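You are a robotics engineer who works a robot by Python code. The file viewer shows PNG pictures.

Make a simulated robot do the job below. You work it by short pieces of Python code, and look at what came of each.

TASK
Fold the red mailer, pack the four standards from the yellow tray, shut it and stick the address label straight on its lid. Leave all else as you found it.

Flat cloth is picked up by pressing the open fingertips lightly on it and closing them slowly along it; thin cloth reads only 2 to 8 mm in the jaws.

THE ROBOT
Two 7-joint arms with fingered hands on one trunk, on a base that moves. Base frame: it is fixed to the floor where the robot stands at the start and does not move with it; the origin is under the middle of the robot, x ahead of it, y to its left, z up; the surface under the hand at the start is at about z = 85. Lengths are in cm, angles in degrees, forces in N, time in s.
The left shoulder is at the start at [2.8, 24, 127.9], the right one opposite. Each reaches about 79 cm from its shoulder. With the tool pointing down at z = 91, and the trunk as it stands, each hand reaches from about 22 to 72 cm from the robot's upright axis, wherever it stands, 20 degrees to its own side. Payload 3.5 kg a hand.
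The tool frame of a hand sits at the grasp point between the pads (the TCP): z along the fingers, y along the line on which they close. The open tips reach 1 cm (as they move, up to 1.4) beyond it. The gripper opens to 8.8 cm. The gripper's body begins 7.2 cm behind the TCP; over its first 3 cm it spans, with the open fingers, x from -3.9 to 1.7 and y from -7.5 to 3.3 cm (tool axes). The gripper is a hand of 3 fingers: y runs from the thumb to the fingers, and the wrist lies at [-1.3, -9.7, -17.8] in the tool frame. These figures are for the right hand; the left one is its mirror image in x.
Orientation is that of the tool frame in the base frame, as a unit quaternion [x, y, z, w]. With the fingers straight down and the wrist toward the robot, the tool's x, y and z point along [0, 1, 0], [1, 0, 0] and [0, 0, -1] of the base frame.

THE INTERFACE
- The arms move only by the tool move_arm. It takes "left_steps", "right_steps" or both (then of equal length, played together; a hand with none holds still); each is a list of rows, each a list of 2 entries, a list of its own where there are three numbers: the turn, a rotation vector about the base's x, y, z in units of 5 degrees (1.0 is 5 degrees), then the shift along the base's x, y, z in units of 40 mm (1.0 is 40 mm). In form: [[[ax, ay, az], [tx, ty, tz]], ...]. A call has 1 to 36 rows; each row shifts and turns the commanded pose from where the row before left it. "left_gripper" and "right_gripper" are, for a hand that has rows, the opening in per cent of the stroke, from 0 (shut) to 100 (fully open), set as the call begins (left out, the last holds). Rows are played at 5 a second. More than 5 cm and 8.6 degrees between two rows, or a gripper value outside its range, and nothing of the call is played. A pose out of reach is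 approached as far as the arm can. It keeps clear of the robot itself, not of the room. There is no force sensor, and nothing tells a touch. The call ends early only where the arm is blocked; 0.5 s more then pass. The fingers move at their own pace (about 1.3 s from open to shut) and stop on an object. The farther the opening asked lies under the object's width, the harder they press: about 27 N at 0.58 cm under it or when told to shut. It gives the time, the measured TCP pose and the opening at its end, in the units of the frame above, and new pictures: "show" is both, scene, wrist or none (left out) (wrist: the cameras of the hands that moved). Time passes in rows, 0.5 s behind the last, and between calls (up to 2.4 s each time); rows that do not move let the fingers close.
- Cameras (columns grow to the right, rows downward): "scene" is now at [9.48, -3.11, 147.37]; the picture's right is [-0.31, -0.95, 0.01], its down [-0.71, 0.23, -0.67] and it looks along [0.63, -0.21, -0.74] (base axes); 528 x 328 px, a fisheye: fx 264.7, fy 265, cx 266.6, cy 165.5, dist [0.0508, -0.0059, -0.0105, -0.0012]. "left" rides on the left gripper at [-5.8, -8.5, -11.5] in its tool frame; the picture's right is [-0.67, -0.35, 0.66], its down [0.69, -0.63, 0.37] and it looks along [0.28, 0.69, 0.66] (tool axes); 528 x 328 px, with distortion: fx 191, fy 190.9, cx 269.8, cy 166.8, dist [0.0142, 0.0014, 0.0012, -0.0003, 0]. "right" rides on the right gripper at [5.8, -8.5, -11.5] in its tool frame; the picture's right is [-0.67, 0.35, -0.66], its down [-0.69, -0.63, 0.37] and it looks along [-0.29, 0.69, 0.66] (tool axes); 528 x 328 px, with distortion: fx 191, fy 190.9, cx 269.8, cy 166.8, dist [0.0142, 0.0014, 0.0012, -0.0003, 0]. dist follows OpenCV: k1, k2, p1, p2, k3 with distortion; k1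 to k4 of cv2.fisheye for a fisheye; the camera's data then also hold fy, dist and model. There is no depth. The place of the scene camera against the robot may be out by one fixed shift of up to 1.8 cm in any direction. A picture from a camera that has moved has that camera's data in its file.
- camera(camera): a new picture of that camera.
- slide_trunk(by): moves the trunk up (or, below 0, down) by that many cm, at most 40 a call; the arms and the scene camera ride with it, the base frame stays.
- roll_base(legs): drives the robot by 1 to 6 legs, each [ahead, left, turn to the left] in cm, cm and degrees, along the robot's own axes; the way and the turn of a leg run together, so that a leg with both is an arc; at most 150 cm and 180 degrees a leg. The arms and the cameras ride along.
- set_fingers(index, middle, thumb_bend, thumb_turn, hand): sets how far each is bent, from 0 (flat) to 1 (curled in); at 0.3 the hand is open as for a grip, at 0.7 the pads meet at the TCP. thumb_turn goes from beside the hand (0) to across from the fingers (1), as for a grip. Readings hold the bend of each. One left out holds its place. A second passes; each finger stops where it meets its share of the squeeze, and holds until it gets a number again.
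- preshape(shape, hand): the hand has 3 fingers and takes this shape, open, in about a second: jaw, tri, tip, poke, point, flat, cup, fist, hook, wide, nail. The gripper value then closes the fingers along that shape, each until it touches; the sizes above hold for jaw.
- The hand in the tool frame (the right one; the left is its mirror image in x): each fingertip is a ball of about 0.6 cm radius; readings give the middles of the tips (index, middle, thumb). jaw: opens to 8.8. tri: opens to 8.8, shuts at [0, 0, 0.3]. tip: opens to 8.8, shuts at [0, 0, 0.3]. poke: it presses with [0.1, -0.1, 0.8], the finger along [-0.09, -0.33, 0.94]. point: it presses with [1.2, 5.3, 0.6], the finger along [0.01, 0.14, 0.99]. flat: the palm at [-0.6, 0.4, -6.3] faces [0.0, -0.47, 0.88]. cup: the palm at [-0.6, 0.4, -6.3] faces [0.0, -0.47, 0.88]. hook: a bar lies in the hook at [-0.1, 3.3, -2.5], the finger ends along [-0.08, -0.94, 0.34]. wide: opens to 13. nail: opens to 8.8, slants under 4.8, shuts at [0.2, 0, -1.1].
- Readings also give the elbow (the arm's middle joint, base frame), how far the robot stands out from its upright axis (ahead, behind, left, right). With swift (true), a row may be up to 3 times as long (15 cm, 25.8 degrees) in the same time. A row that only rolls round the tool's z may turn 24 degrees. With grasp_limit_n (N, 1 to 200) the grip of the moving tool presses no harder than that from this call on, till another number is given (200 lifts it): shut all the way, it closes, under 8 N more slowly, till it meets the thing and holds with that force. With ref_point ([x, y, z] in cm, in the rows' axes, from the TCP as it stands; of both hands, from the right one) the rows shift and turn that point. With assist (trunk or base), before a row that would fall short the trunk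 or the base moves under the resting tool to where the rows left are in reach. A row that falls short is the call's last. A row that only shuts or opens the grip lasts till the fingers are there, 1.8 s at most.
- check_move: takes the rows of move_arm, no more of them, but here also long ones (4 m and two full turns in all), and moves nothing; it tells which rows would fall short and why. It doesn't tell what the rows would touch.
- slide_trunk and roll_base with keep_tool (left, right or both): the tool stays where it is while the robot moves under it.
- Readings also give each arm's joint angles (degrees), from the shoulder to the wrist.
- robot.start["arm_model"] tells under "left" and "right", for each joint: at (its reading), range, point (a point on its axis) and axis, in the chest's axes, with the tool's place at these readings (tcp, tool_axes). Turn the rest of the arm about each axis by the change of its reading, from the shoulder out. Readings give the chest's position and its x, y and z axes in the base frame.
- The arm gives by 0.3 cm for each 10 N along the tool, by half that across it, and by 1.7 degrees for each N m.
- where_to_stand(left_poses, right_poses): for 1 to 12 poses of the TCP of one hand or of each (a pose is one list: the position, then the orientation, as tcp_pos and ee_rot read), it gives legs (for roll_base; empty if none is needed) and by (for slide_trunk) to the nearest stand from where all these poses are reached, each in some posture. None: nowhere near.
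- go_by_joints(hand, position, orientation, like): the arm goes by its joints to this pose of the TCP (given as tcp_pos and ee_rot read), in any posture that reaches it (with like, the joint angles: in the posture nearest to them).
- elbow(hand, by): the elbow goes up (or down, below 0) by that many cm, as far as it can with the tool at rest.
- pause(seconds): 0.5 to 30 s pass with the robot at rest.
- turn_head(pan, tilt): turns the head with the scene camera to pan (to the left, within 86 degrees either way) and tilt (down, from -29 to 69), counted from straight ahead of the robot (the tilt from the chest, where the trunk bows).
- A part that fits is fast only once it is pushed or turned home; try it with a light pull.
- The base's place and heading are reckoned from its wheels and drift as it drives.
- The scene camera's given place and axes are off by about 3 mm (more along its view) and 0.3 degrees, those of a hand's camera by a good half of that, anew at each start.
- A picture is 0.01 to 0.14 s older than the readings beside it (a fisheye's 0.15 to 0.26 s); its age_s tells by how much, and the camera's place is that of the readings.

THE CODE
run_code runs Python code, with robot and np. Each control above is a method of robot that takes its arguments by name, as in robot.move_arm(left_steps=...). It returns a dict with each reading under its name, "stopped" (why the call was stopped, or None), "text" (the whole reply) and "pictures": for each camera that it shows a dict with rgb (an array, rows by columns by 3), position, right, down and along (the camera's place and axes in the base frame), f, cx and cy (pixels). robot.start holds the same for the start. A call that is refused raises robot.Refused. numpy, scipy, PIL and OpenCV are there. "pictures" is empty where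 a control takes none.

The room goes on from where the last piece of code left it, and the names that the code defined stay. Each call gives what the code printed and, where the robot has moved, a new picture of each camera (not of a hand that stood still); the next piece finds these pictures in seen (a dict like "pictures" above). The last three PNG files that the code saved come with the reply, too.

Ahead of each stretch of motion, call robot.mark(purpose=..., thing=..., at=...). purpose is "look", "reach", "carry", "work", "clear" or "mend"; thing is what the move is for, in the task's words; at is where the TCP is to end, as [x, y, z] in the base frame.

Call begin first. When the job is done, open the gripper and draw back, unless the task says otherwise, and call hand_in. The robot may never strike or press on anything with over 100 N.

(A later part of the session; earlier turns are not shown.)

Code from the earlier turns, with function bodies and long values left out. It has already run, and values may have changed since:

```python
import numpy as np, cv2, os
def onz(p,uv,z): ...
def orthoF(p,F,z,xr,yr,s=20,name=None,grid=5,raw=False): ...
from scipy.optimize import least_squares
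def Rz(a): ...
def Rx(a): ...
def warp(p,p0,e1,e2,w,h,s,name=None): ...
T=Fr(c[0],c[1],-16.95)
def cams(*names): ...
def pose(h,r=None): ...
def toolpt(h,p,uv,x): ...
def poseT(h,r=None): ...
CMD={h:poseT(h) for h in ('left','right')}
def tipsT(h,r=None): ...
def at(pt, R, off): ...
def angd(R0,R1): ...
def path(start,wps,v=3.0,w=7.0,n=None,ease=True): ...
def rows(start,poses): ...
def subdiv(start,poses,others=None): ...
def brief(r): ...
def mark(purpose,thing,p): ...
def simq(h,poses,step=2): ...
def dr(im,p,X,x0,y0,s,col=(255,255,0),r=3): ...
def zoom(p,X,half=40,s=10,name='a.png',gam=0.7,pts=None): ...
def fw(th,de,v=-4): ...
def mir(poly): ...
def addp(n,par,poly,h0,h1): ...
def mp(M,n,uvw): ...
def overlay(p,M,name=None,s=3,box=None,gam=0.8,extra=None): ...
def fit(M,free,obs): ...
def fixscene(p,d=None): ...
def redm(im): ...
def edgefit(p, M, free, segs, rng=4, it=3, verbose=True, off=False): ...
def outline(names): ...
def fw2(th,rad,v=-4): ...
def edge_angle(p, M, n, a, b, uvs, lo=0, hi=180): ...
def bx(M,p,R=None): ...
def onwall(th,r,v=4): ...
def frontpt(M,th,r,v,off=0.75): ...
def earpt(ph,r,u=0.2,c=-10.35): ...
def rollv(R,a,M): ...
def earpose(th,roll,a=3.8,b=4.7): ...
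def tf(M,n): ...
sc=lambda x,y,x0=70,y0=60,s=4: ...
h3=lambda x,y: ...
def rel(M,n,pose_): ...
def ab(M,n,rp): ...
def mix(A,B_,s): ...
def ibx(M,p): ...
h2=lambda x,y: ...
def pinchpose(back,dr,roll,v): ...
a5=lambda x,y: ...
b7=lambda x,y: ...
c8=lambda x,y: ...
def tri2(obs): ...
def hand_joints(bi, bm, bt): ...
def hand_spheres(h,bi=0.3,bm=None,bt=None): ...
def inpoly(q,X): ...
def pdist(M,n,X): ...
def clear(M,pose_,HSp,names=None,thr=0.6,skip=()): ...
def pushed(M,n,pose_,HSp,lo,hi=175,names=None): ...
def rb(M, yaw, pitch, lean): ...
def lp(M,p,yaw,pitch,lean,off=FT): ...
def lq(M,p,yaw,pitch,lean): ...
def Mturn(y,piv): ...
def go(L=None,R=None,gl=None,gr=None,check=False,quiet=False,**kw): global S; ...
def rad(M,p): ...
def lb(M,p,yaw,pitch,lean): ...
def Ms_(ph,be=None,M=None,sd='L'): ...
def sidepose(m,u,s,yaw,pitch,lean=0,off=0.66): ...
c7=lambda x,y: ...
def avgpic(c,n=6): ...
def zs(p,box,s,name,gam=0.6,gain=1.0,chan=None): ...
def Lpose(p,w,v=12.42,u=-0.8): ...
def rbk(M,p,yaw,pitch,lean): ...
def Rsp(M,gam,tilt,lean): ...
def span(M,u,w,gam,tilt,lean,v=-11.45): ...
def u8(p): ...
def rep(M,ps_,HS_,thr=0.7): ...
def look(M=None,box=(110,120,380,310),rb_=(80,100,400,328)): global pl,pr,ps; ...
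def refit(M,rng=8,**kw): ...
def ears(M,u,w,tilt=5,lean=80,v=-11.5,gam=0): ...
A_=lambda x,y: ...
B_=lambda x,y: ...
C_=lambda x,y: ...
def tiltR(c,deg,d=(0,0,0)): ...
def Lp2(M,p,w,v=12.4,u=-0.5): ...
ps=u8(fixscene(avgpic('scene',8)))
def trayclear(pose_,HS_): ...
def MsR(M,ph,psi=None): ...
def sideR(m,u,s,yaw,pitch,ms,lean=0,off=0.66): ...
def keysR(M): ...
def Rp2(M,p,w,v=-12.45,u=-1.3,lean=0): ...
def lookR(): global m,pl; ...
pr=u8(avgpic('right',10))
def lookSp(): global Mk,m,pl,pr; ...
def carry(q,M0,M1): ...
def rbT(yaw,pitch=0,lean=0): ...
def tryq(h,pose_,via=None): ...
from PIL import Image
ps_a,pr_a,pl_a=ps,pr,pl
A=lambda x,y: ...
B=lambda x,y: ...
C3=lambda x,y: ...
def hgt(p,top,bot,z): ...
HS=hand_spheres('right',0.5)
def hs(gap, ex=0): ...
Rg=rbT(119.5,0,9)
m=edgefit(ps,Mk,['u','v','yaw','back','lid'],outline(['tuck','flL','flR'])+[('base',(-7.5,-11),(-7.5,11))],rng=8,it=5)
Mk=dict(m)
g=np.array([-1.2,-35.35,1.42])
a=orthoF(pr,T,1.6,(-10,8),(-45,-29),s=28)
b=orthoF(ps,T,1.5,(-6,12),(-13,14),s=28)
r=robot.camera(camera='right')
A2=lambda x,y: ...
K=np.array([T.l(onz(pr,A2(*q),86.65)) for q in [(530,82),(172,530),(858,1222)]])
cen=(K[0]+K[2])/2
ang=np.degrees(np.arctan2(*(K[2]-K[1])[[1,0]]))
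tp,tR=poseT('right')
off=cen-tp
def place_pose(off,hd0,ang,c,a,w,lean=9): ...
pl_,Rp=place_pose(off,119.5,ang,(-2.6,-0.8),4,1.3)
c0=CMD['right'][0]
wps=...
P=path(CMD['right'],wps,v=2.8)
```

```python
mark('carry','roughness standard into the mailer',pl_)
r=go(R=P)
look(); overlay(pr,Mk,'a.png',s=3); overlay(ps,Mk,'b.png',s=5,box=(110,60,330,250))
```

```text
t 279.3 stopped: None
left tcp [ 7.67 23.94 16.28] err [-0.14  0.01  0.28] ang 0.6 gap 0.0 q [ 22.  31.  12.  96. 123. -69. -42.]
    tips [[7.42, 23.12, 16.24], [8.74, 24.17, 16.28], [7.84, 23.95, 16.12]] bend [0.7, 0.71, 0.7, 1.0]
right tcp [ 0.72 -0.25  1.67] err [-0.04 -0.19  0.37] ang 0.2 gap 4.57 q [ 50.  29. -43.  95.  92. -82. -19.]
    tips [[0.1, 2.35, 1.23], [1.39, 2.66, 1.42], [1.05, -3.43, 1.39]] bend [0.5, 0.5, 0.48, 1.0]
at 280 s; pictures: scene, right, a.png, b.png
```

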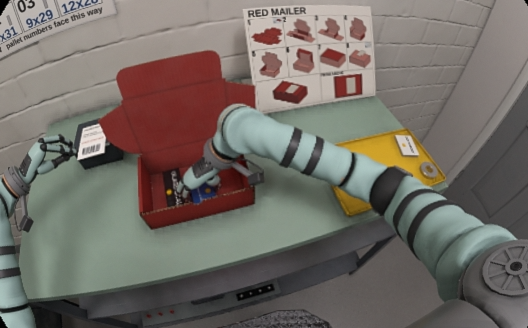

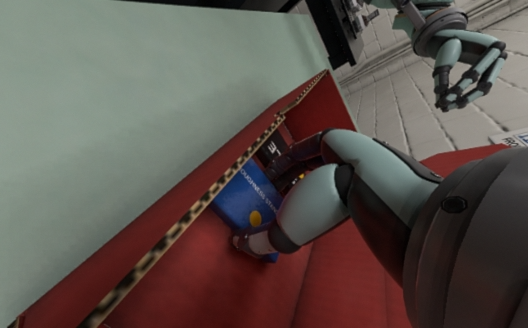

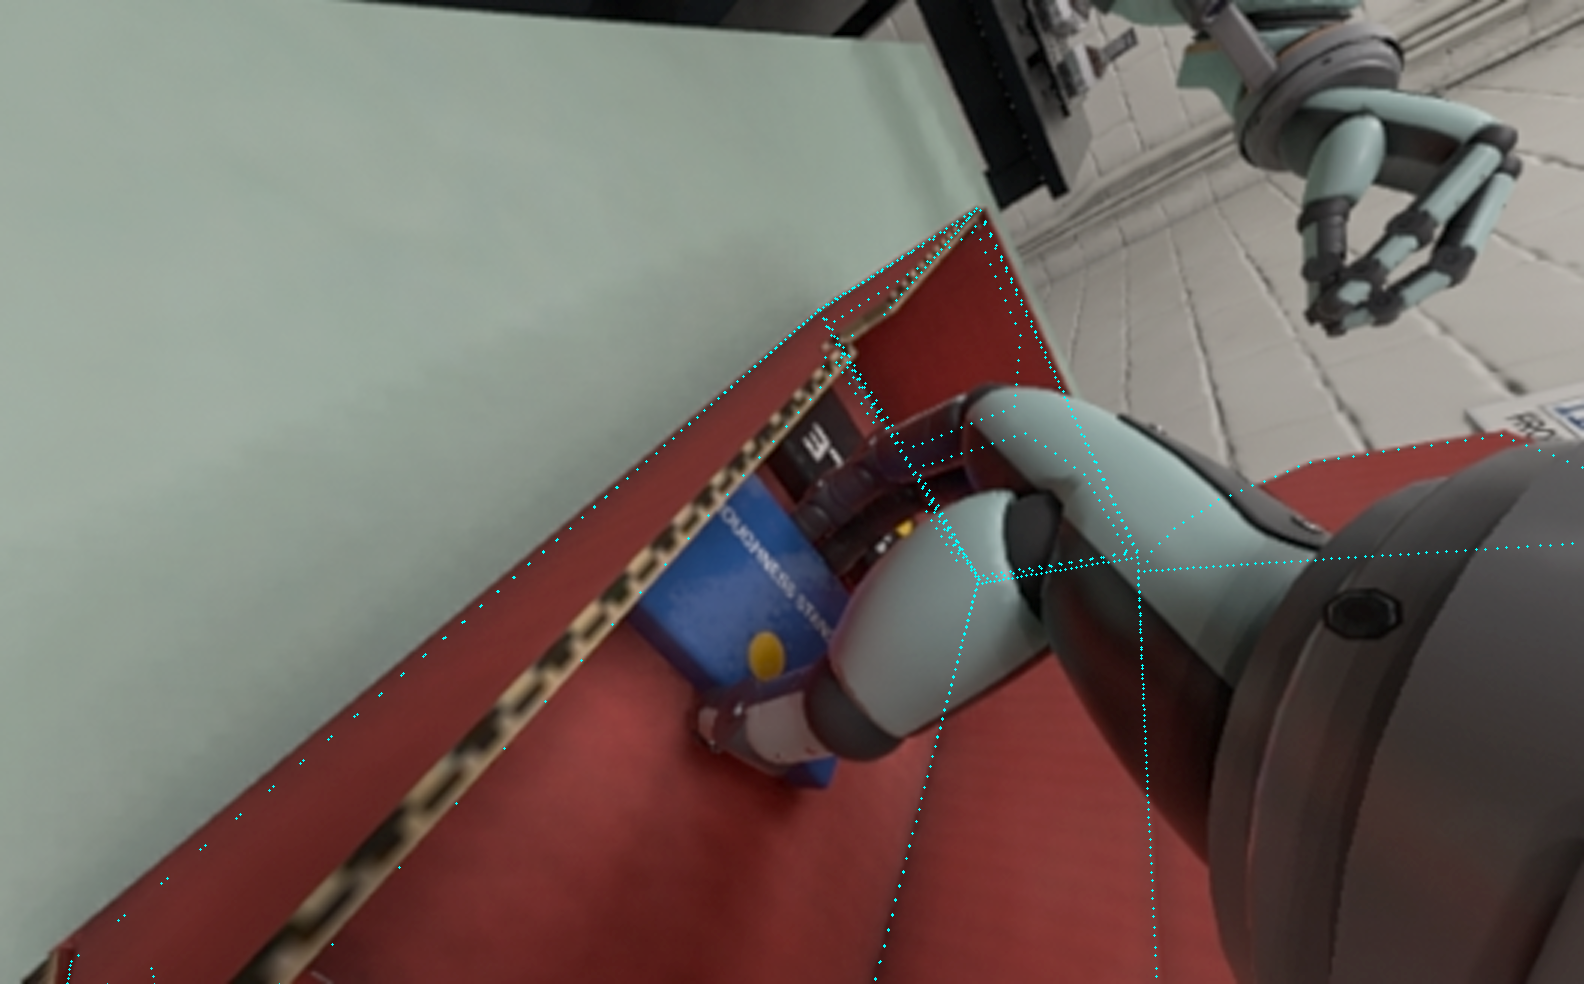

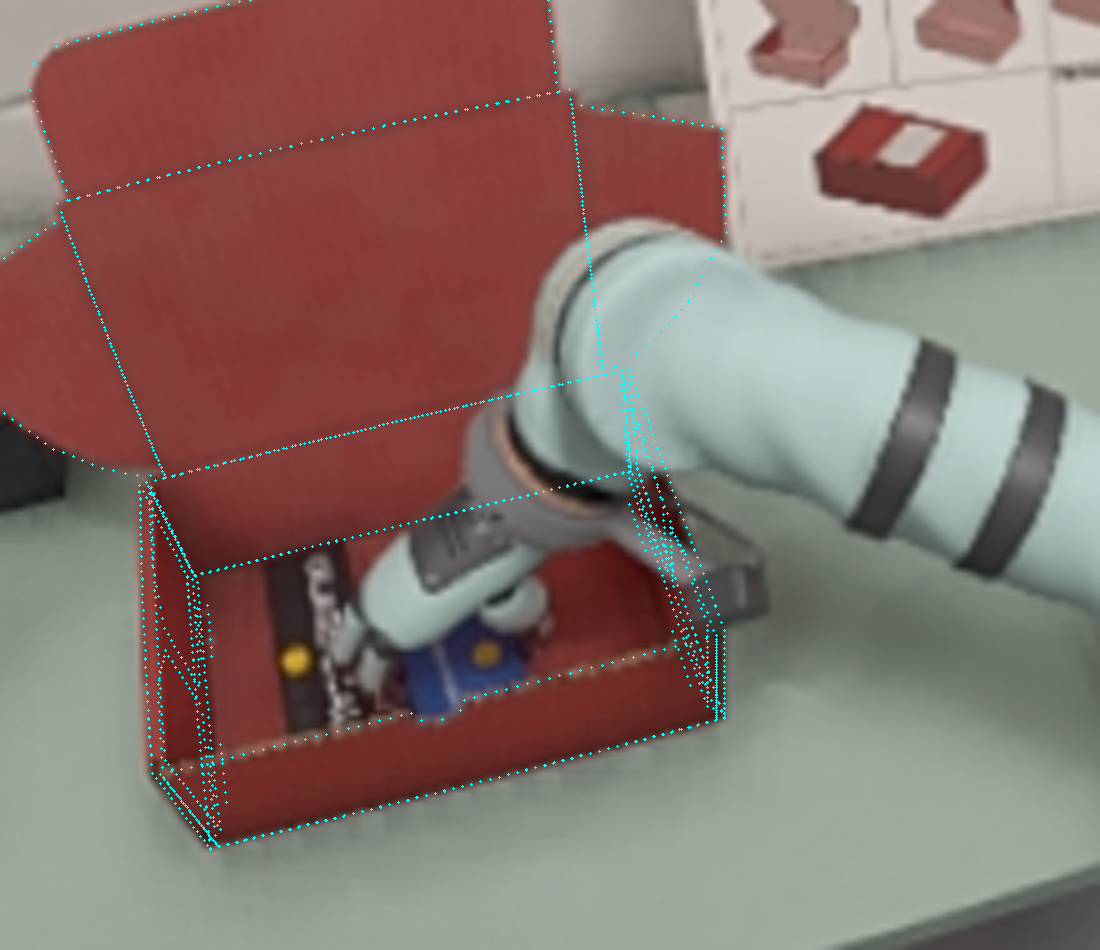

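```python
print('ring text',tri2([(ps_a,A(1272,558)),(pr_a,C3(115,590))]))
# circle fits of ring top rim from two right views and the scene
def circ(p,pts,z):
    X=np.array([T.l(onz(p,q,85+z))[:2] for q in pts]); r=least_squares(lambda x:np.linalg.norm(X-x[:2],axis=1)-x[2],[-9.5,-58,2]); return r.x.round(2),np.abs(r.fun).max().round(2)
for z in (1.4,1.7,2.0,2.3):
    print(z,'outer R',circ(pr_a,[C3(*q) for q in [(2,514),(80,521),(150,549),(197,595),(208,640),(190,693),(130,753),(60,797),(3,820)]],z),
      'bore R',circ(pr_a,[C3(*q) for q in [(2,588),(50,594),(90,616),(104,650),(85,690),(45,718),(3,735)]],z),
      'scene bore',circ(ps_a,[A(*q) for q in [(1305,495),(1340,510),(1357,550),(1330,575),(1290,560),(1272,520)]],z))
for hd in (20,35,50):
  for lean in (0,5,9):
    c=np.array([-3.8,-7.0]); d=np.array([np.cos(np.radians(hd)),np.sin(np.radians(hd))])
    p=bx(Mk,(*(c+2.05*d),0)); p[2]=1.6; Rq=rbT(hd+Mk['yaw'],0,lean)
    print(hd,lean,clear(Mk,(p,Rq),hs(1.4,1.0),thr=1.0,skip=('base',)),tryq('right',(p,Rq))[:2])
for hd in (50,60,75):
    d=np.array([np.cos(np.radians(hd)),np.sin(np.radians(hd)),0]); p=np.array([-9.6,-58.2,1.6])+2*d
    print(hd,[tryq('right',(p,rbT(hd,0,l)),via=[(np.array([0,-30,11]),rbT(80,0,5))])[:2] for l in (0,5)])
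```

```text
ring text (array([ -9.93, -56.49,   1.94]), np.float64(0.6915629905105902))
1.4 outer R (array([ -9.68, -58.25,   2.69]), np.float64(0.03)) bore R (array([ -9.65, -58.2 ,   1.31]), np.float64(0.01)) scene bore (array([ -9.28, -58.76,   1.29]), np.float64(0.1))
1.7 outer R (array([ -9.65, -58.25,   2.64]), np.float64(0.03)) bore R (array([ -9.61, -58.2 ,   1.28]), np.float64(0.01)) scene bore (array([ -9.42, -58.42,   1.29]), np.float64(0.1))
2.0 outer R (array([ -9.61, -58.24,   2.6 ]), np.float64(0.03)) bore R (array([ -9.58, -58.2 ,   1.26]), np.float64(0.01)) scene bore (array([ -9.56, -58.09,   1.28]), np.float64(0.09))
2.3 outer R (array([ -9.57, -58.24,   2.55]), np.float64(0.03)) bore R (array([ -9.54, -58.2 ,   1.24]), np.float64(0.01)) scene bore (array([ -9.69, -57.75,   1.27]), np.float64(0.09))
20 0 ['table/middleD 0.71'] (array([  35.,   23.,  -35.,  111.,   51., -103.,   64.]), 0.0)
20 5 ['table/indexD 0.69'] (array([  36.,   21.,  -36.,  111.,   47., -107.,   64.]), 0.0)
20 9 ['table/indexD 0.66'] (array([  36.,   19.,  -37.,  111.,   45., -110.,   64.]), 0.0)
35 0 ['table/middleD 0.71'] (array([ 38.,  28., -37., 110.,  59., -92.,  49.]), 0.0)
35 5 ['table/indexD 0.69'] (array([ 38.,  26., -38., 111.,  55., -96.,  49.]), 0.0)
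35 9 ['table/indexD 0.66'] (array([ 37.,  25., -39., 112.,  51., -99.,  49.]), 0.0)
50 0 ['table/middleD 0.71'] (array([ 41.,  32., -39., 107.,  69., -85.,  31.]), 0.0)
50 5 ['table/indexD 0.69'] (array([ 40.,  31., -39., 109.,  64., -87.,  32.]), 0.0)
50 9 ['front/thumbP 0.99', 'table/indexD 0.66'] (array([ 39.,  29., -40., 111.,  59., -90.,  33.]), 0.0)
50 [(array([  1.,  72.,   6.,  69., 135., -88., -52.]), 0.0), (array([ -3.,  70.,  11.,  75., 130., -83., -54.]), 0.0)]
60 [(array([  6.,  72.,   2.,  65., 140., -97., -58.]), 0.0), (array([  1.,  71.,   8.,  70., 135., -92., -61.]), 0.0)]
75 [(array([  13.,   72.,   -4.,   59.,  146., -110.,  -66.]), 0.0), (array([   8.,   71.,    2.,   64.,  142., -105.,  -70.]), 0.0)]
at 280 s; pictures: none, as the robot has not moved
```

```python
c0,R0=CMD['right']
Rp=Rz(5)@R0; p1=c0+[0.1,0.55,0.0]
r=go(R=path(CMD['right'],[(p1,Rp)],n=2),quiet=True); print(poseT('right')[0])
mark('clear','roughness standard',p1+[0,0,5])
r=go(R=[CMD['right']]*3+path(CMD['right'],[(p1+[0,0,5.0],Rp)],n=4),gr=44,quiet=True); print(r['right_finger_gap'])
hd=55; dR=np.array([np.cos(np.radians(hd)),np.sin(np.radians(hd)),0]); Rg=rbT(hd,0,0)
g=np.array([-9.6,-58.22,1.4])+1.9*dR
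wps=[(p1+[-0.3,-3,9.0],rbT(97,0,9)),(np.array([-1,-14,11.3]),rbT(90,0,8)),(g+[1.5,10,8.5],rbT(61,0,1)),(g+[0,0.5,4.5],Rg),(g+[0,0,3.2],Rg)]
P=path(CMD['right'],wps,v=3.8)
print([clear(Mk,q,HS,thr=0.8) for q in P])
mark('reach','ring gauge (standard)',g)
r=go(R=P,gr=19)
look(); m=edgefit(ps,Mk,['u','v','yaw','back','lid'],outline(['tuck','flL','flR'])+[('base',(-7.5,-11),(-7.5,11))],rng=8,it=5)
orthoF(ps,T,1.5,(-6,12),(-13,14),s=28,name='b.png'); zs(pr,(100,100,400,328),5,'a.png',gam=0.7)
orthoF(pr,T,1.95,(-15,8),(-64,-48),s=40,name='c.png');
```

```text
[0.84 0.27 1.65]
5.74
[[], [], [], [], [], [], [], [], [], [], [], [], [], [], [], [], [], [], []]
t 289.7 stopped: None
left tcp [ 7.9  23.91 16.28] err [ 0.09 -0.03  0.28] ang 0.4 gap 0.0 q [ 22.  30.  12.  95. 123. -69. -42.]
    tips [[7.65, 23.09, 16.24], [8.97, 24.14, 16.28], [8.07, 23.91, 16.12]] bend [0.7, 0.71, 0.7, 1.0]
right tcp [ -8.54 -56.98   4.71] err [-0.03 -0.32  0.11] ang 0.3 gap 2.56 q [  2.  74.   8.  70. 140. -96. -51.]
    tips [[-7.92, -55.18, 4.46], [-6.79, -55.97, 4.42], [-9.64, -58.58, 4.59]] bend [0.59, 0.59, 0.58, 1.0]
{'u': 3.16, 'v': 0.88, 'yaw': 0.76, 'back': 88.9, 'lid': -6.68} n 132 rms 0.41 [0. 0. 0.]
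at 290 s; pictures: scene, right, b.png, a.png, c.png
```

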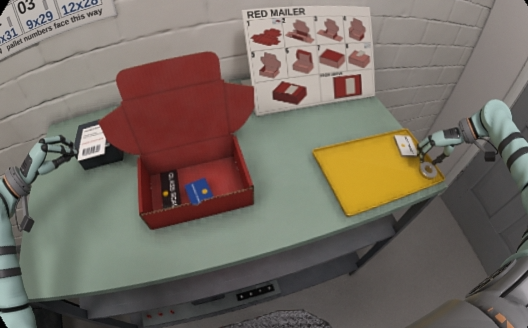

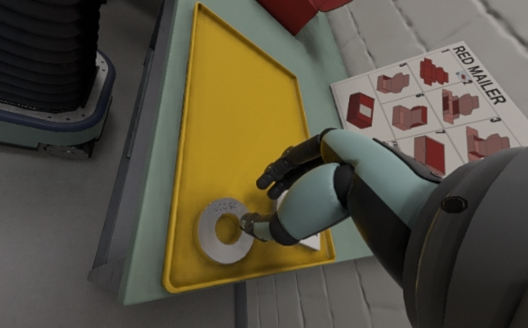

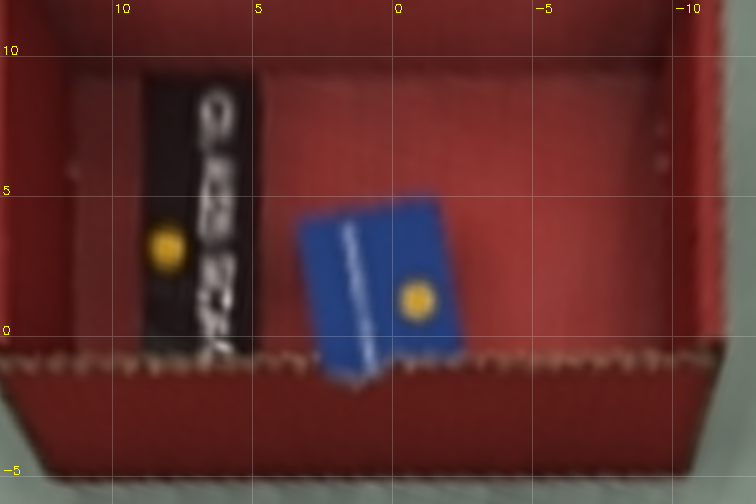

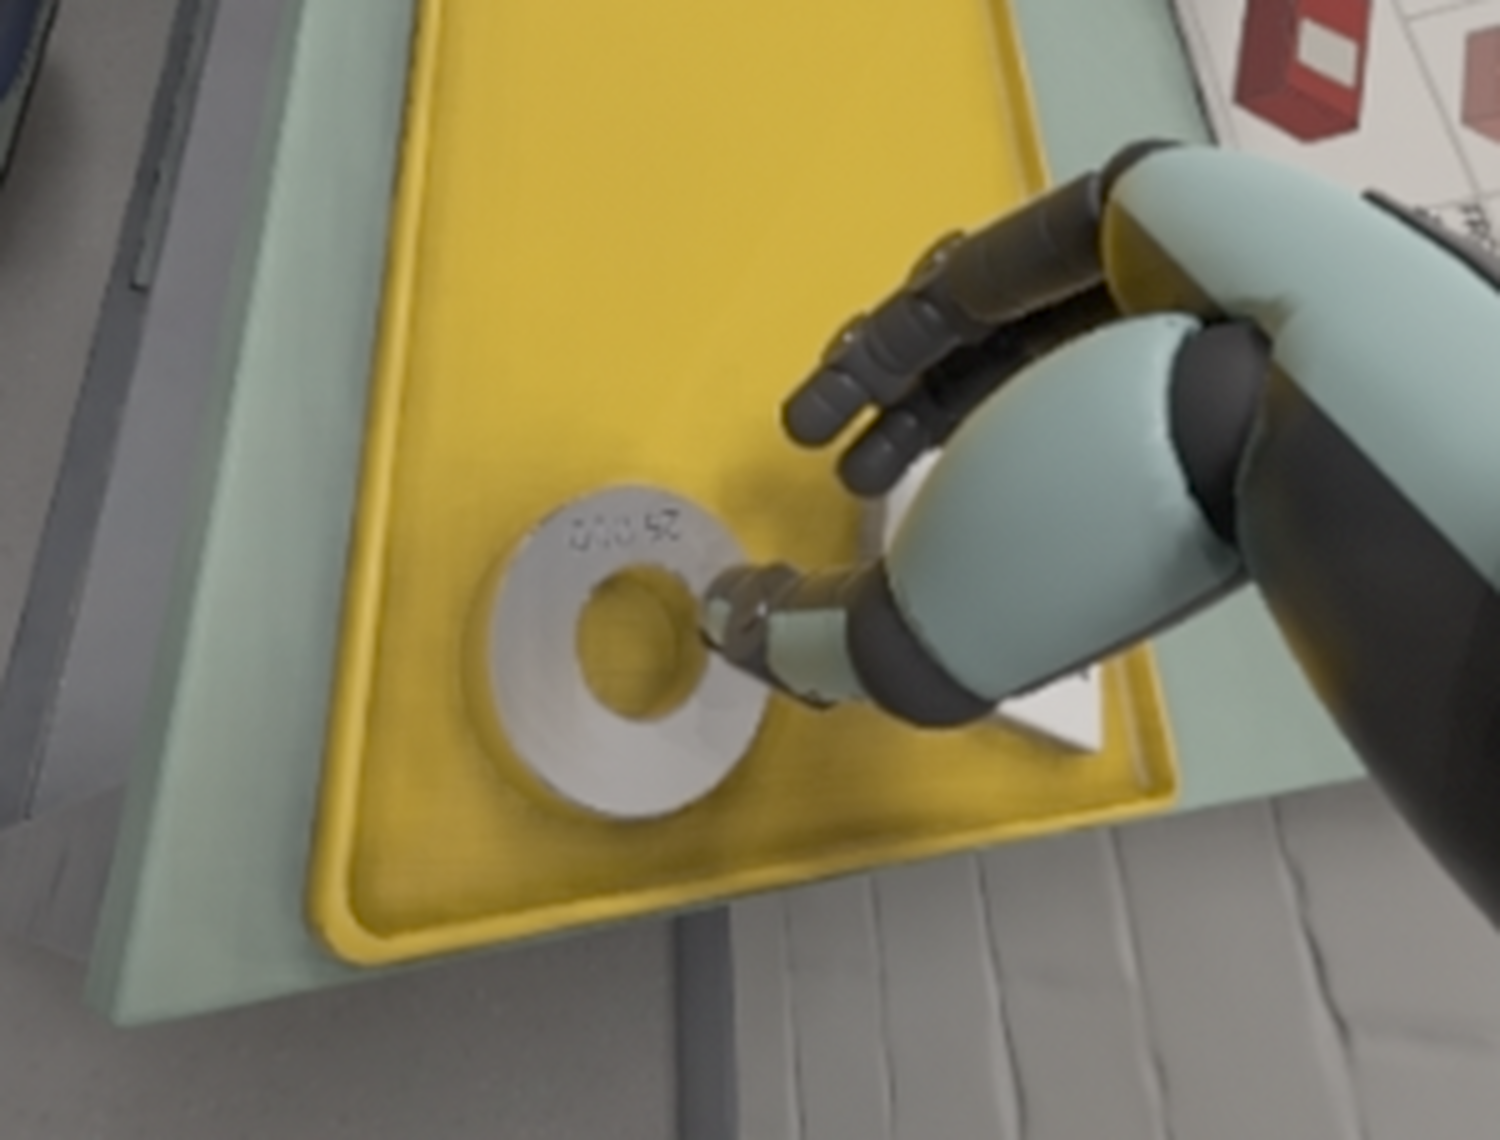

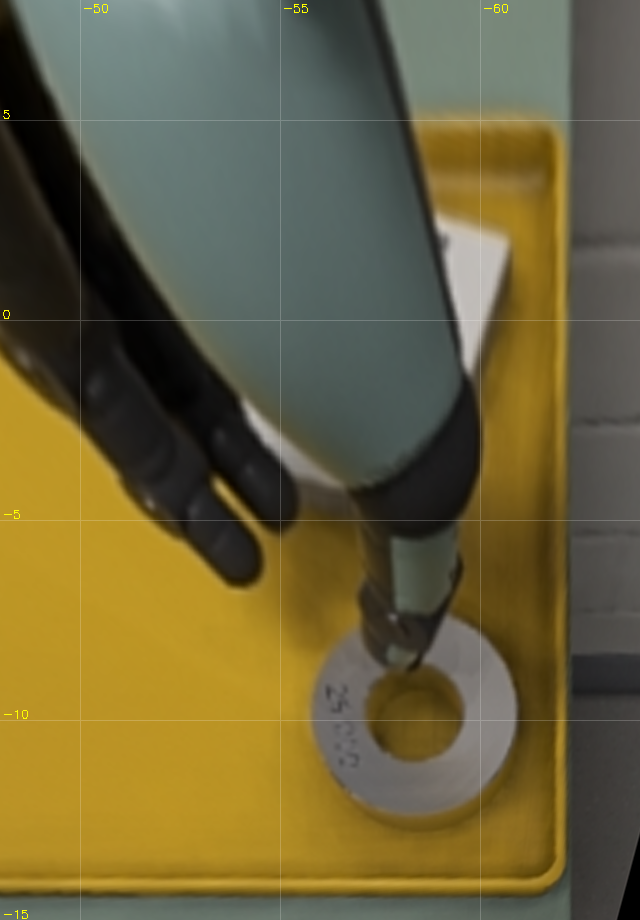

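```python
Mk=dict(m)
g=CMD['right'][0]+[-0.08,0.25,0]; g[2]=1.45
r=go(R=path(CMD['right'],[(g+[0,0,1.6],Rg),(g,Rg)],n=4),quiet=True); print(poseT('right')[0],tipsT('right').round(2))
r=go(R=[CMD['right']]*3,gr=0,grasp_limit_n=20)
look(); zs(pr,(160,140,360,300),7,'a.png',gam=0.7)
```

```text
[ -8.63 -56.47   1.67] [[ -8.01 -54.66   1.42]
 [ -6.88 -55.45   1.39]
 [ -9.73 -58.06   1.55]]
t 295.0 stopped: None
left tcp [ 7.89 23.91 16.29] err [ 0.08 -0.02  0.29] ang 0.5 gap 0.0 q [ 22.  30.  12.  95. 123. -69. -42.]
    tips [[7.64, 23.09, 16.25], [8.96, 24.14, 16.29], [8.06, 23.92, 16.13]] bend [0.7, 0.71, 0.7, 1.0]
right tcp [ -8.66 -56.48   1.69] err [-0.07 -0.07  0.24] ang 0.3 gap 0.78 q [  2.  71.   7.  70. 136. -94. -54.]
    tips [[-8.63, -55.79, 1.43], [-7.39, -56.48, 1.5], [-9.47, -57.65, 1.46]] bend [0.7, 0.7, 0.62, 1.0]
at 295 s; pictures: scene, right, a.png
```

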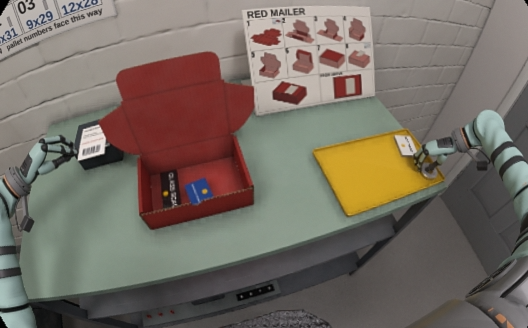

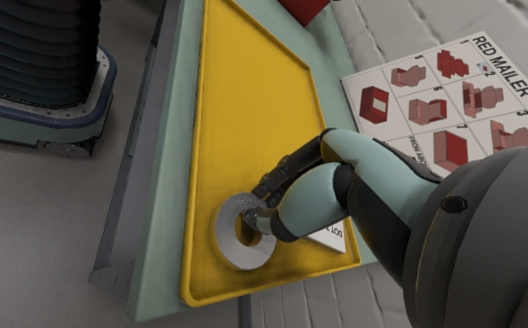

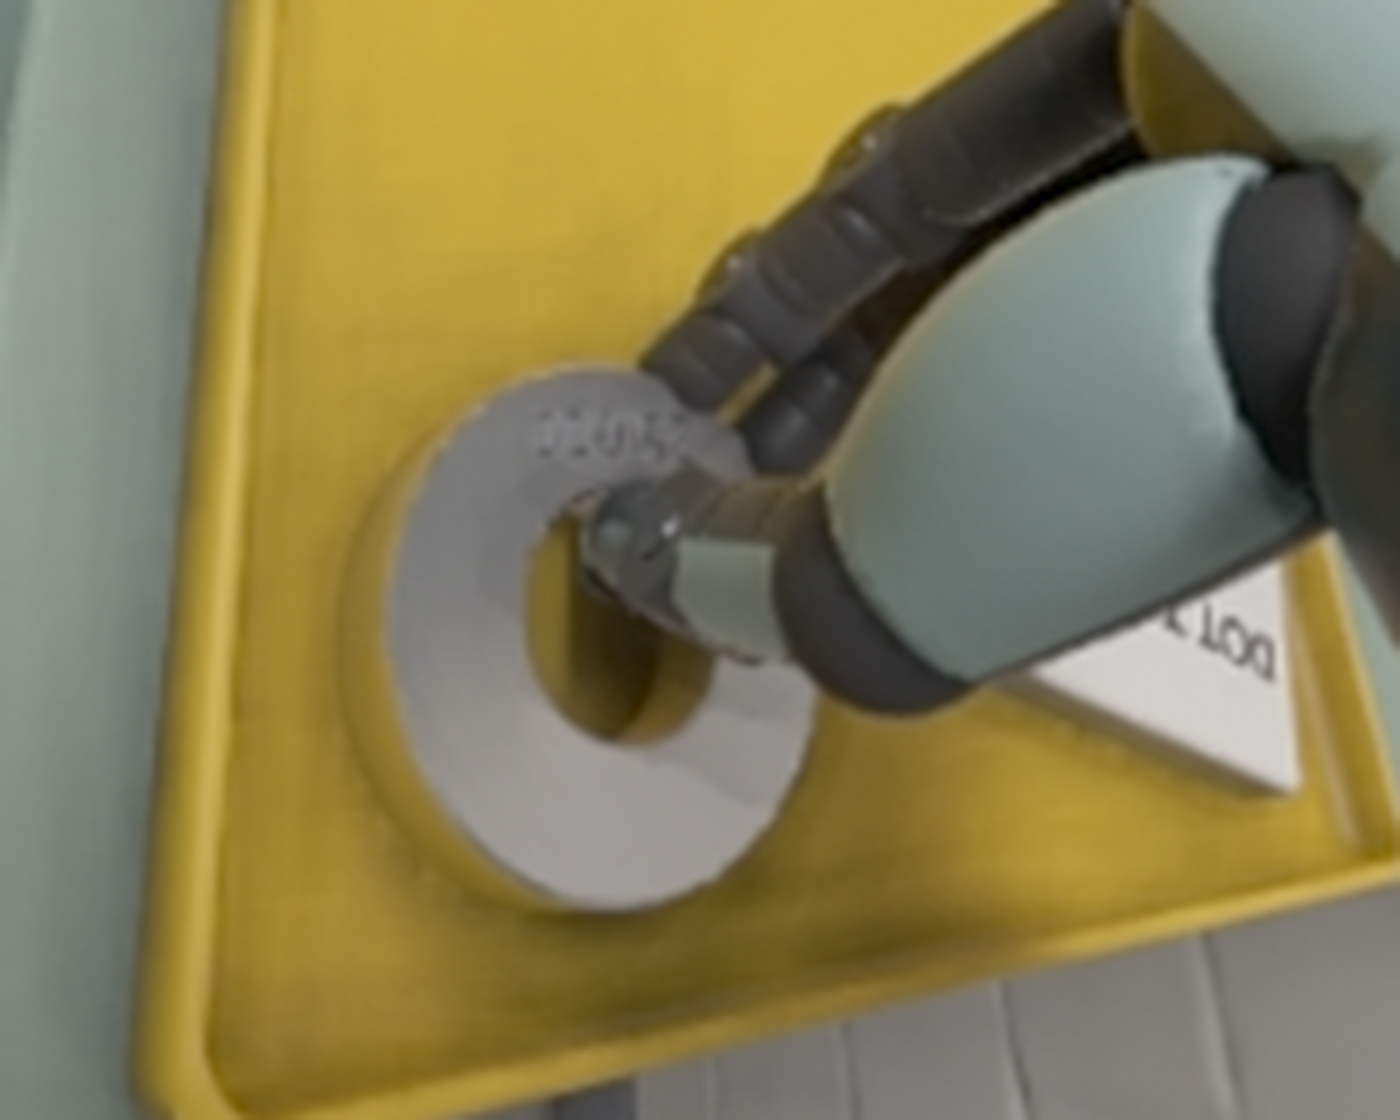

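```python
A2=lambda x,y:sc(x,y,160,140,7)
rimpts=[A2(*q) for q in [(590,367),(500,390),(430,460),(388,600),(420,760),(520,880),(620,908),(730,865),(805,740)]]
cr,_=circ(pr,rimpts,1.95); tp,tR=poseT('right'); off=np.r_[cr[:2],1.95]-tp; print(cr,off)
pr_ring=pr
c0=CMD['right'][0]
mark('carry','ring gauge into the mailer',bx(Mk,(-2,-6,1.6)))
r=go(R=path(CMD['right'],[(c0+[0,0.2,2.2],Rg),(c0+[0.8,4,4.8],rbT(54,0,0))],n=5))
look(); zs(pr,(160,140,360,300),7,'a.png',gam=0.7); zs(ps,(380,120,480,200),10,'b.png',gam=0.7)
```

```text
[-10.2  -58.11   2.57] [-1.54 -1.63  0.26]
t 296.6 stopped: None
left tcp [ 7.91 23.92 16.28] err [ 0.1  -0.01  0.28] ang 0.4 gap 0.0 q [ 22.  30.  12.  95. 123. -69. -42.]
    tips [[7.66, 23.1, 16.24], [8.97, 24.15, 16.28], [8.08, 23.93, 16.12]] bend [0.7, 0.71, 0.7, 1.0]
right tcp [ -8.09 -52.53   6.44] err [-0.3  -0.12  0.19] ang 0.4 gap 0.53 q [ -3.  76.  11.  83. 137. -89. -43.]
    tips [[-8.05, -51.85, 6.18], [-7.02, -52.58, 6.15], [-8.7, -53.62, 6.17]] bend [0.7, 0.7, 0.63, 1.0]
at 297 s; pictures: scene, right, a.png, b.png
```

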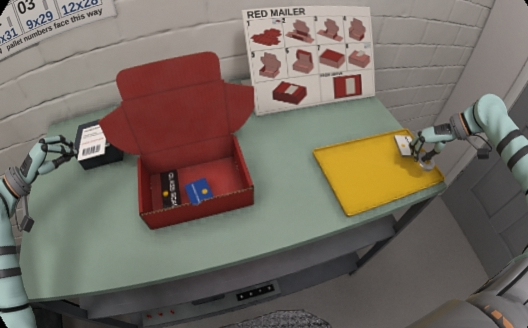

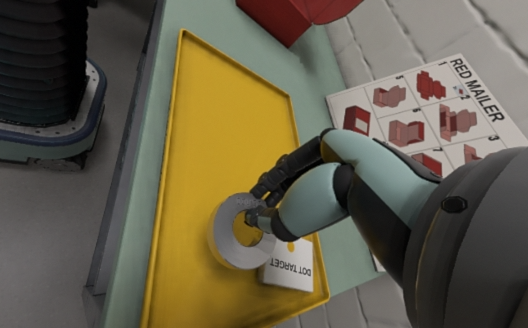

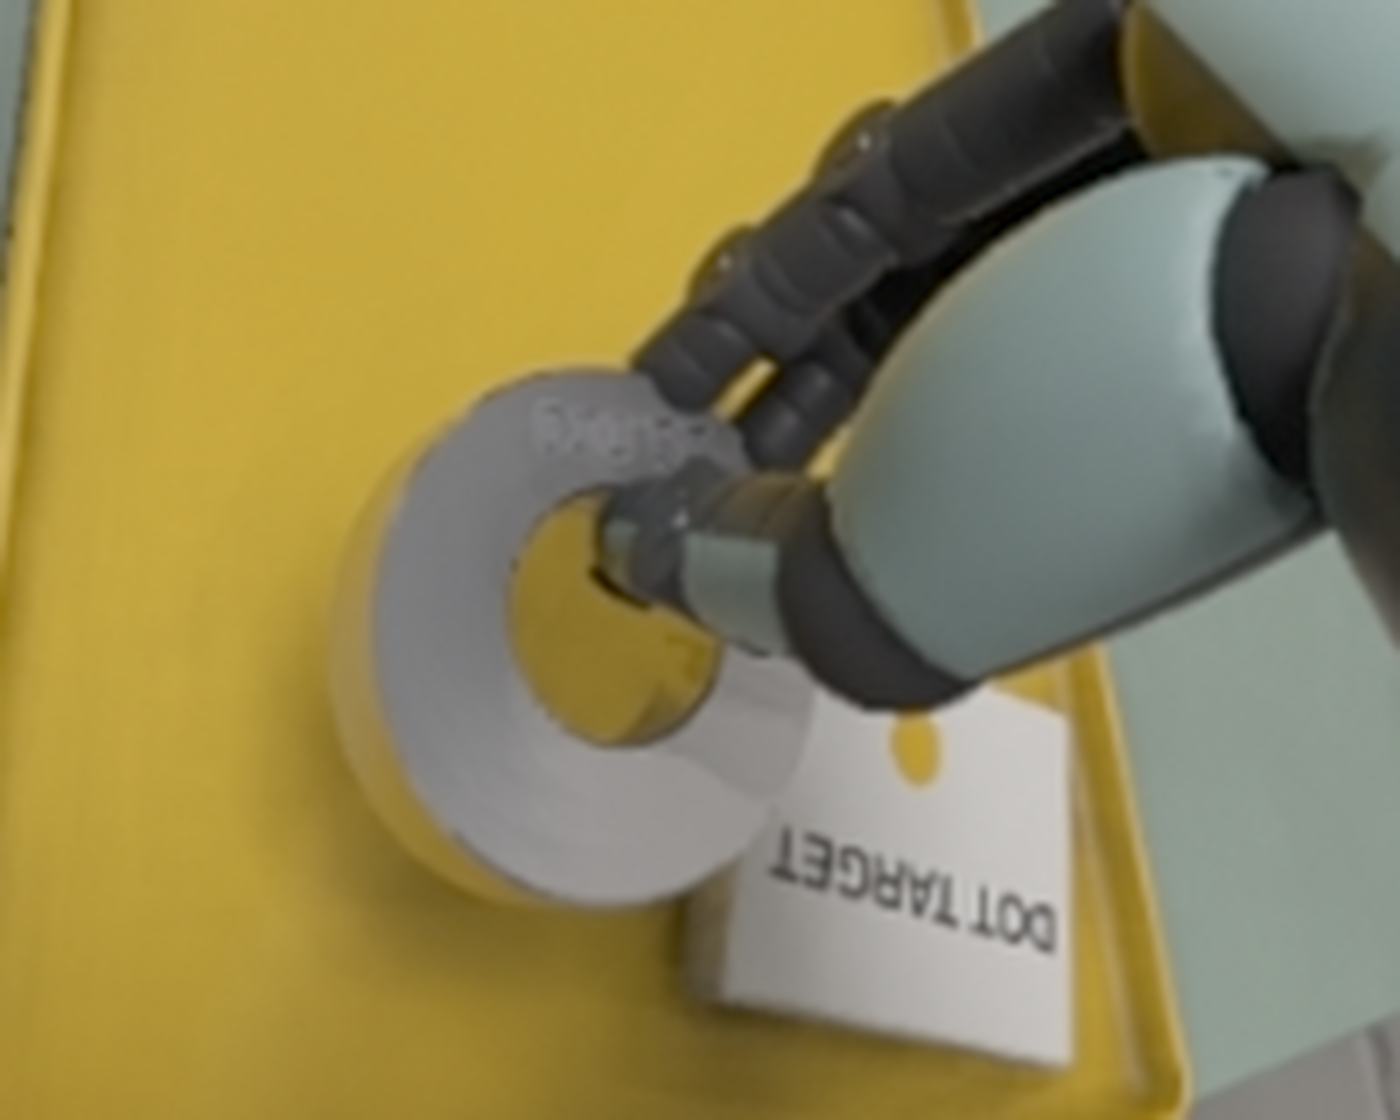

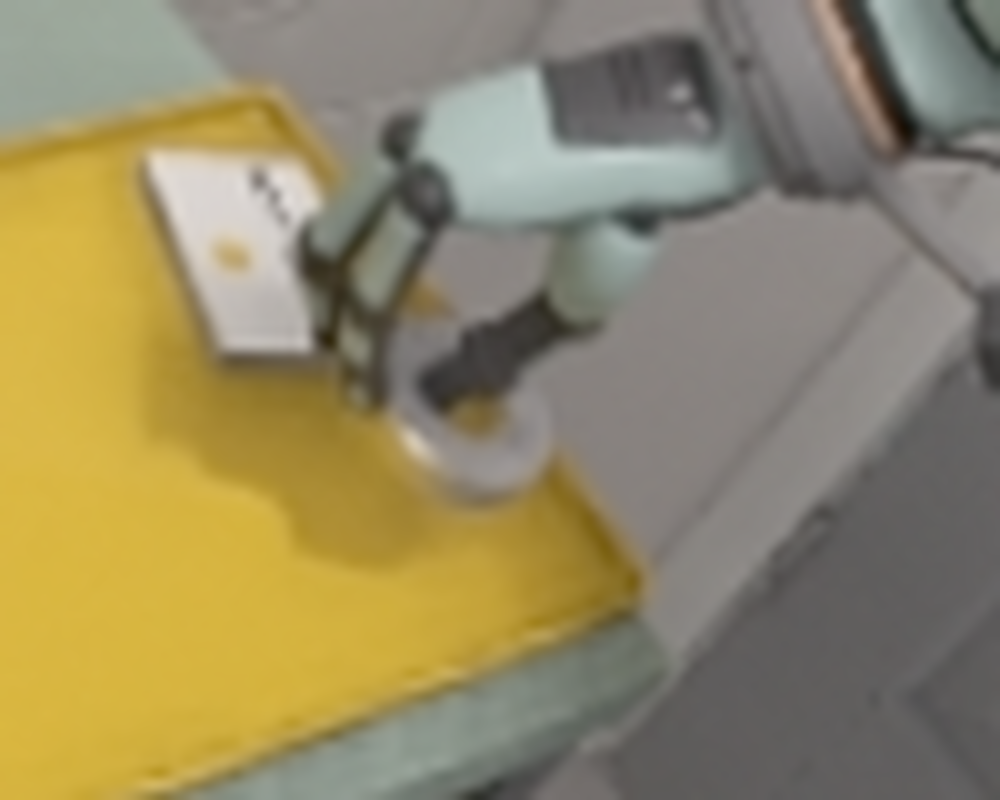

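```python
pr_w=pr
pl_,Rp=place_pose(off,55,55,(-3.8,-7.05),40,1.35,lean=0); print(pl_)
wps=[(np.array([-5,-38,10.2]),rbT(50,0,0)),(np.array([0,-17,11.3]),rbT(43,0,0)),(pl_+[0.2,-1.5,8.4],Rp),(pl_+[0.15,0.15,4.5],Rp),(pl_+[0.1,0.15,0],Rp)]
P=path(CMD['right'],wps,v=2.8)
HS2=hand_spheres('right',0.65)
for q in P[8:]: print(q[0].round(1),clear(Mk,q,HS2,thr=1.2))
r=go(R=P)
look(); overlay(pr,Mk,'a.png',s=3); overlay(ps,Mk,'b.png',s=5,box=(110,60,330,250))
```

```text
[ 1.35 -5.03  1.35]
[ -4.2 -34.5  10.5] []
[ -3.5 -31.6  10.7] []
[ -2.7 -28.6  10.9] []
[ -1.9 -25.5  11.1] []
[ -1.1 -22.4  11.2] []
[ -0.5 -19.4  11.3] []
[  0.1 -16.4  11.3] []
[  0.6 -13.3  11.1] []
[  1.1 -10.4  10.8] []
[ 1.4 -8.  10.3] []
[ 1.5 -6.5  9.7] []
[ 1.5 -5.4  8.2] []
[ 1.5 -4.9  6.2] []
[ 1.5 -4.9  4.5] []
[ 1.5 -4.9  2.9] []
[ 1.4 -4.9  1.3] ['base/middleD 0.17', 'table/middleD 0.45']
t 304.9 stopped: None
left tcp [ 7.8  24.01 16.14] err [-0.01  0.08  0.14] ang 0.5 gap 0.0 q [ 22.  31.  12.  96. 123. -69. -42.]
    tips [[7.55, 23.19, 16.1], [8.86, 24.24, 16.14], [7.97, 24.02, 15.98]] bend [0.7, 0.71, 0.7, 1.0]
right tcp [ 1.28 -4.92  1.64] err [-0.17 -0.04  0.29] ang 0.4 gap 0.52 q [ 48.  39. -50. 109.  64. -79.  50.]
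    tips [[1.2, -4.07, 1.25], [2.45, -5.3, 1.31], [0.34, -5.76, 1.39]] bend [0.7, 0.7, 0.63, 1.0]
at 305 s; pictures: scene, right, a.png, b.png
```

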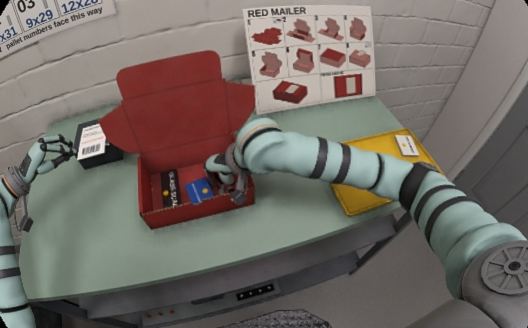

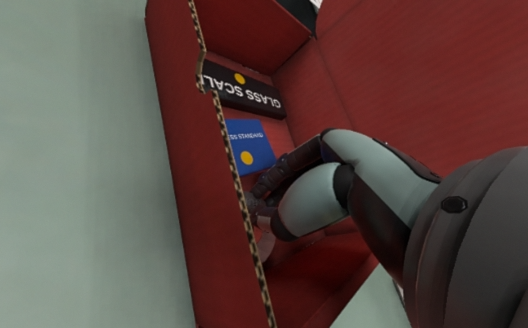

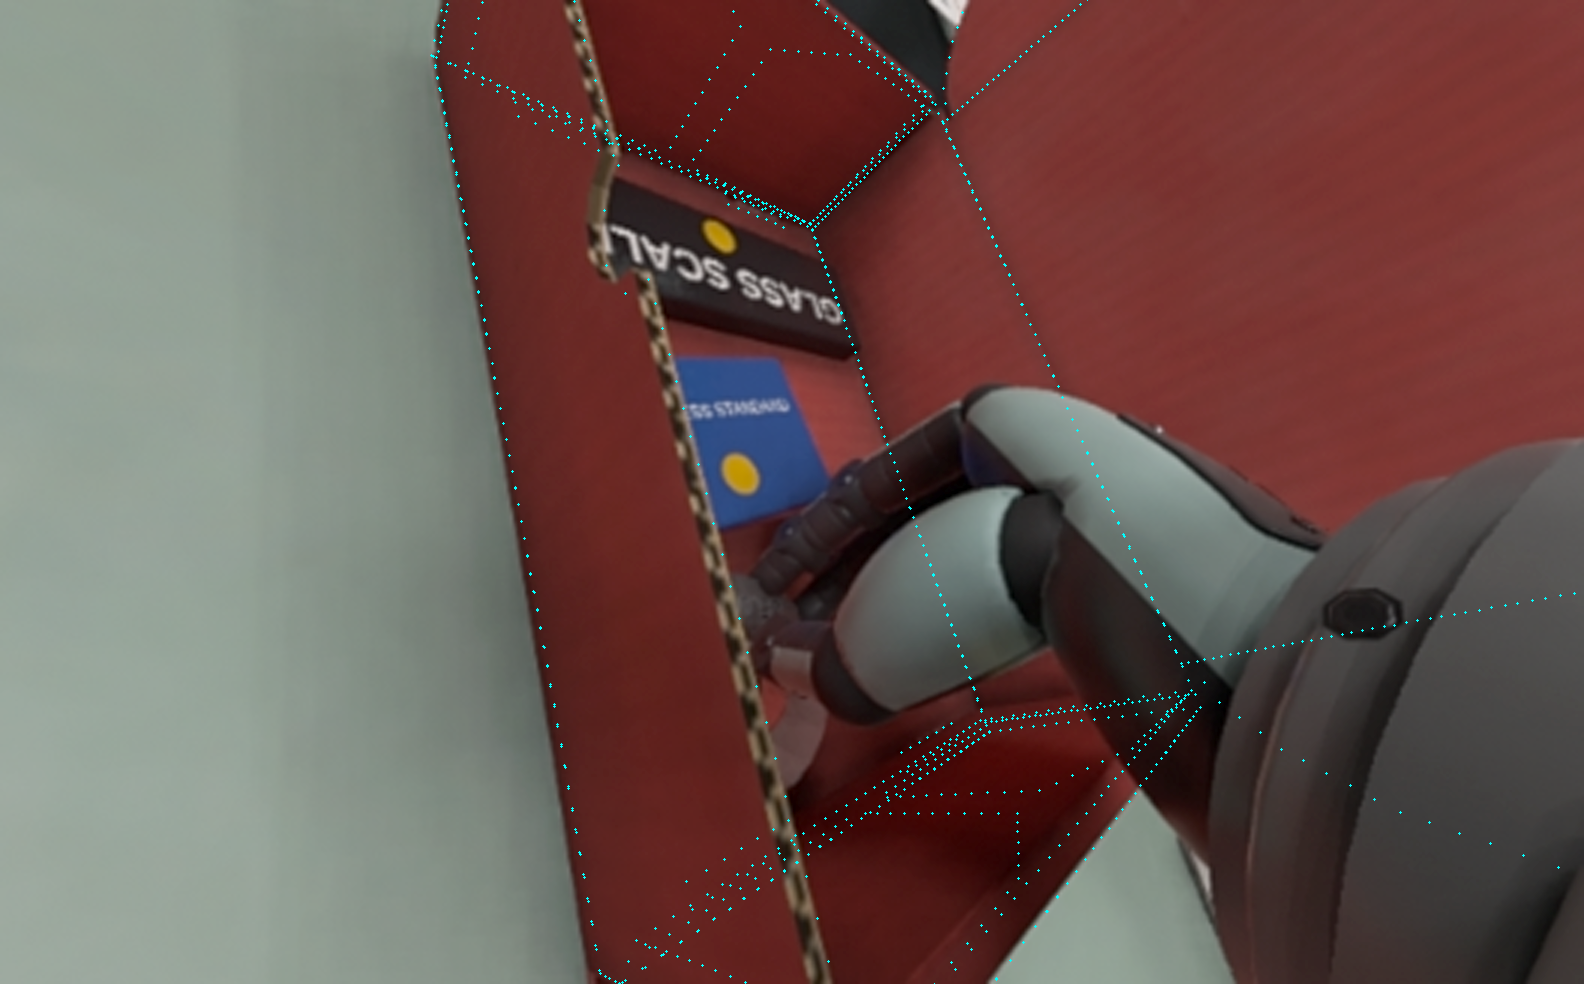

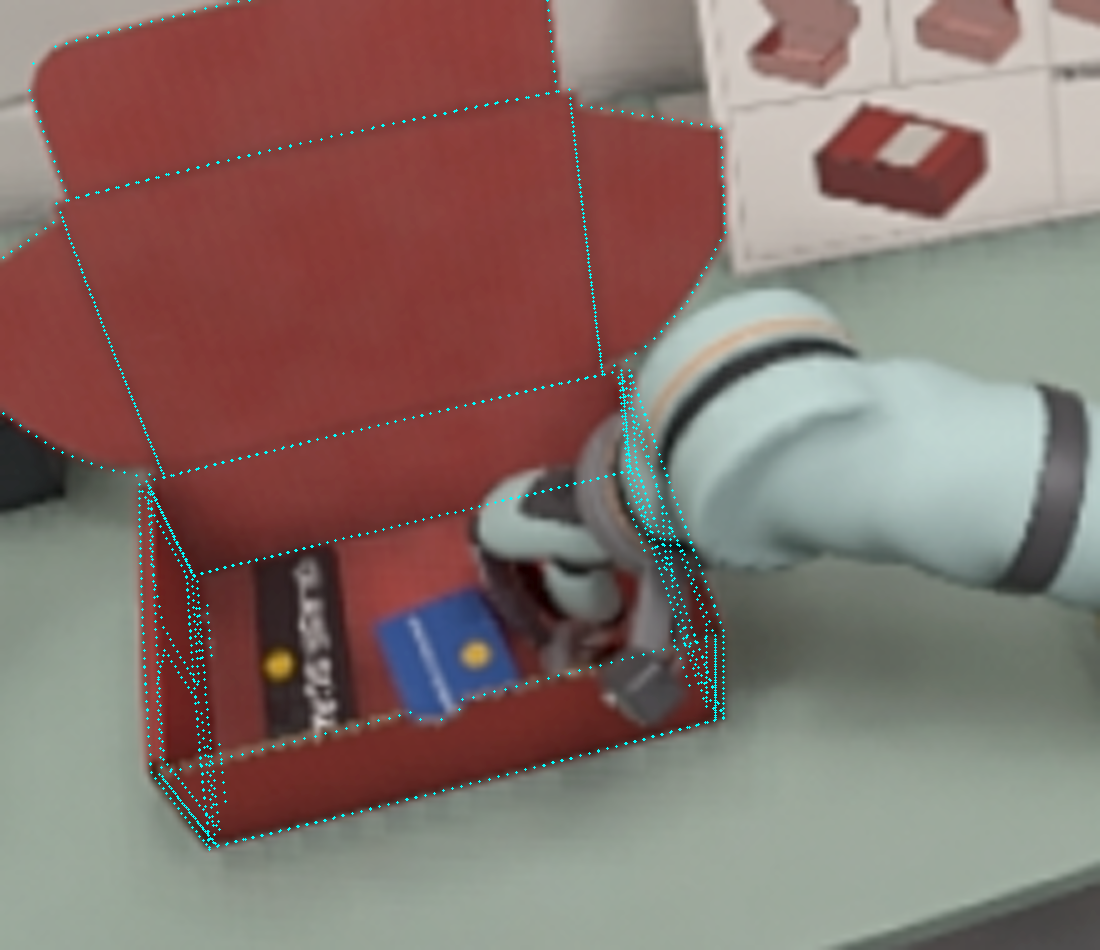

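```python
A2=lambda x,y:sc(x,y,160,140,7)
print('dot',tri2([(ps_a,A(1030,272)),(pr_a,C3(445,925)),(pr_w,A2(917,747))]))
print('FR',tri2([(ps_a,A(1200,385)),(pr_a,C3(160,900)),(pr_w,A2(722,997))]))
print('RR',tri2([(pr_ring,A2(1298,795)),(pr_w,A2(1072,1063))]))
for q in [(722,997),(1072,1063),(1068,715)]: print(T.l(onz(pr_w,A2(*q),86.6)).round(2))
print(T.l(onz(pr_a,B(343,1092),86.6)).round(2))
a=orthoF(pr_w,T,1.6,(-8,8),(-64,-50),s=40); b=orthoF(pr_ring,T,1.6,(-8,8),(-64,-50),s=40)
Image.fromarray(np.hstack([a,b])).save('c.png')
for hd,l in [(71,0),(71,6),(71,10)]:
    print(hd,l,tryq('right',(np.array([0.1,-57.1,1.5]),rbT(hd,0,l)),via=[(np.array([0,-30,11]),rbT(60,0,5))])[:2])
```

```text
dot (array([  0.03, -55.75,   1.4 ]), np.float64(1.0491946022794423))
FR (array([ -4.45, -58.52,   1.29]), np.float64(1.1216857111845115))
RR (array([  2.09, -60.59,   1.78]), np.float64(0.10000619436783609))
[ -4.75 -58.55   1.6 ]
[  2.29 -60.63   1.6 ]
[  3.87 -55.52   1.6 ]
[ -2.88 -53.37   1.6 ]
71 0 (array([  54.,   61.,  -24.,   11.,  137., -117.,  -77.]), 0.12)
71 6 (array([  38.,   65.,  -15.,   35.,  137., -107.,  -74.]), 0.0)
71 10 (array([  32.,   67.,  -11.,   43.,  136., -102.,  -76.]), 0.0)
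at 305 s; pictures: c.png
```

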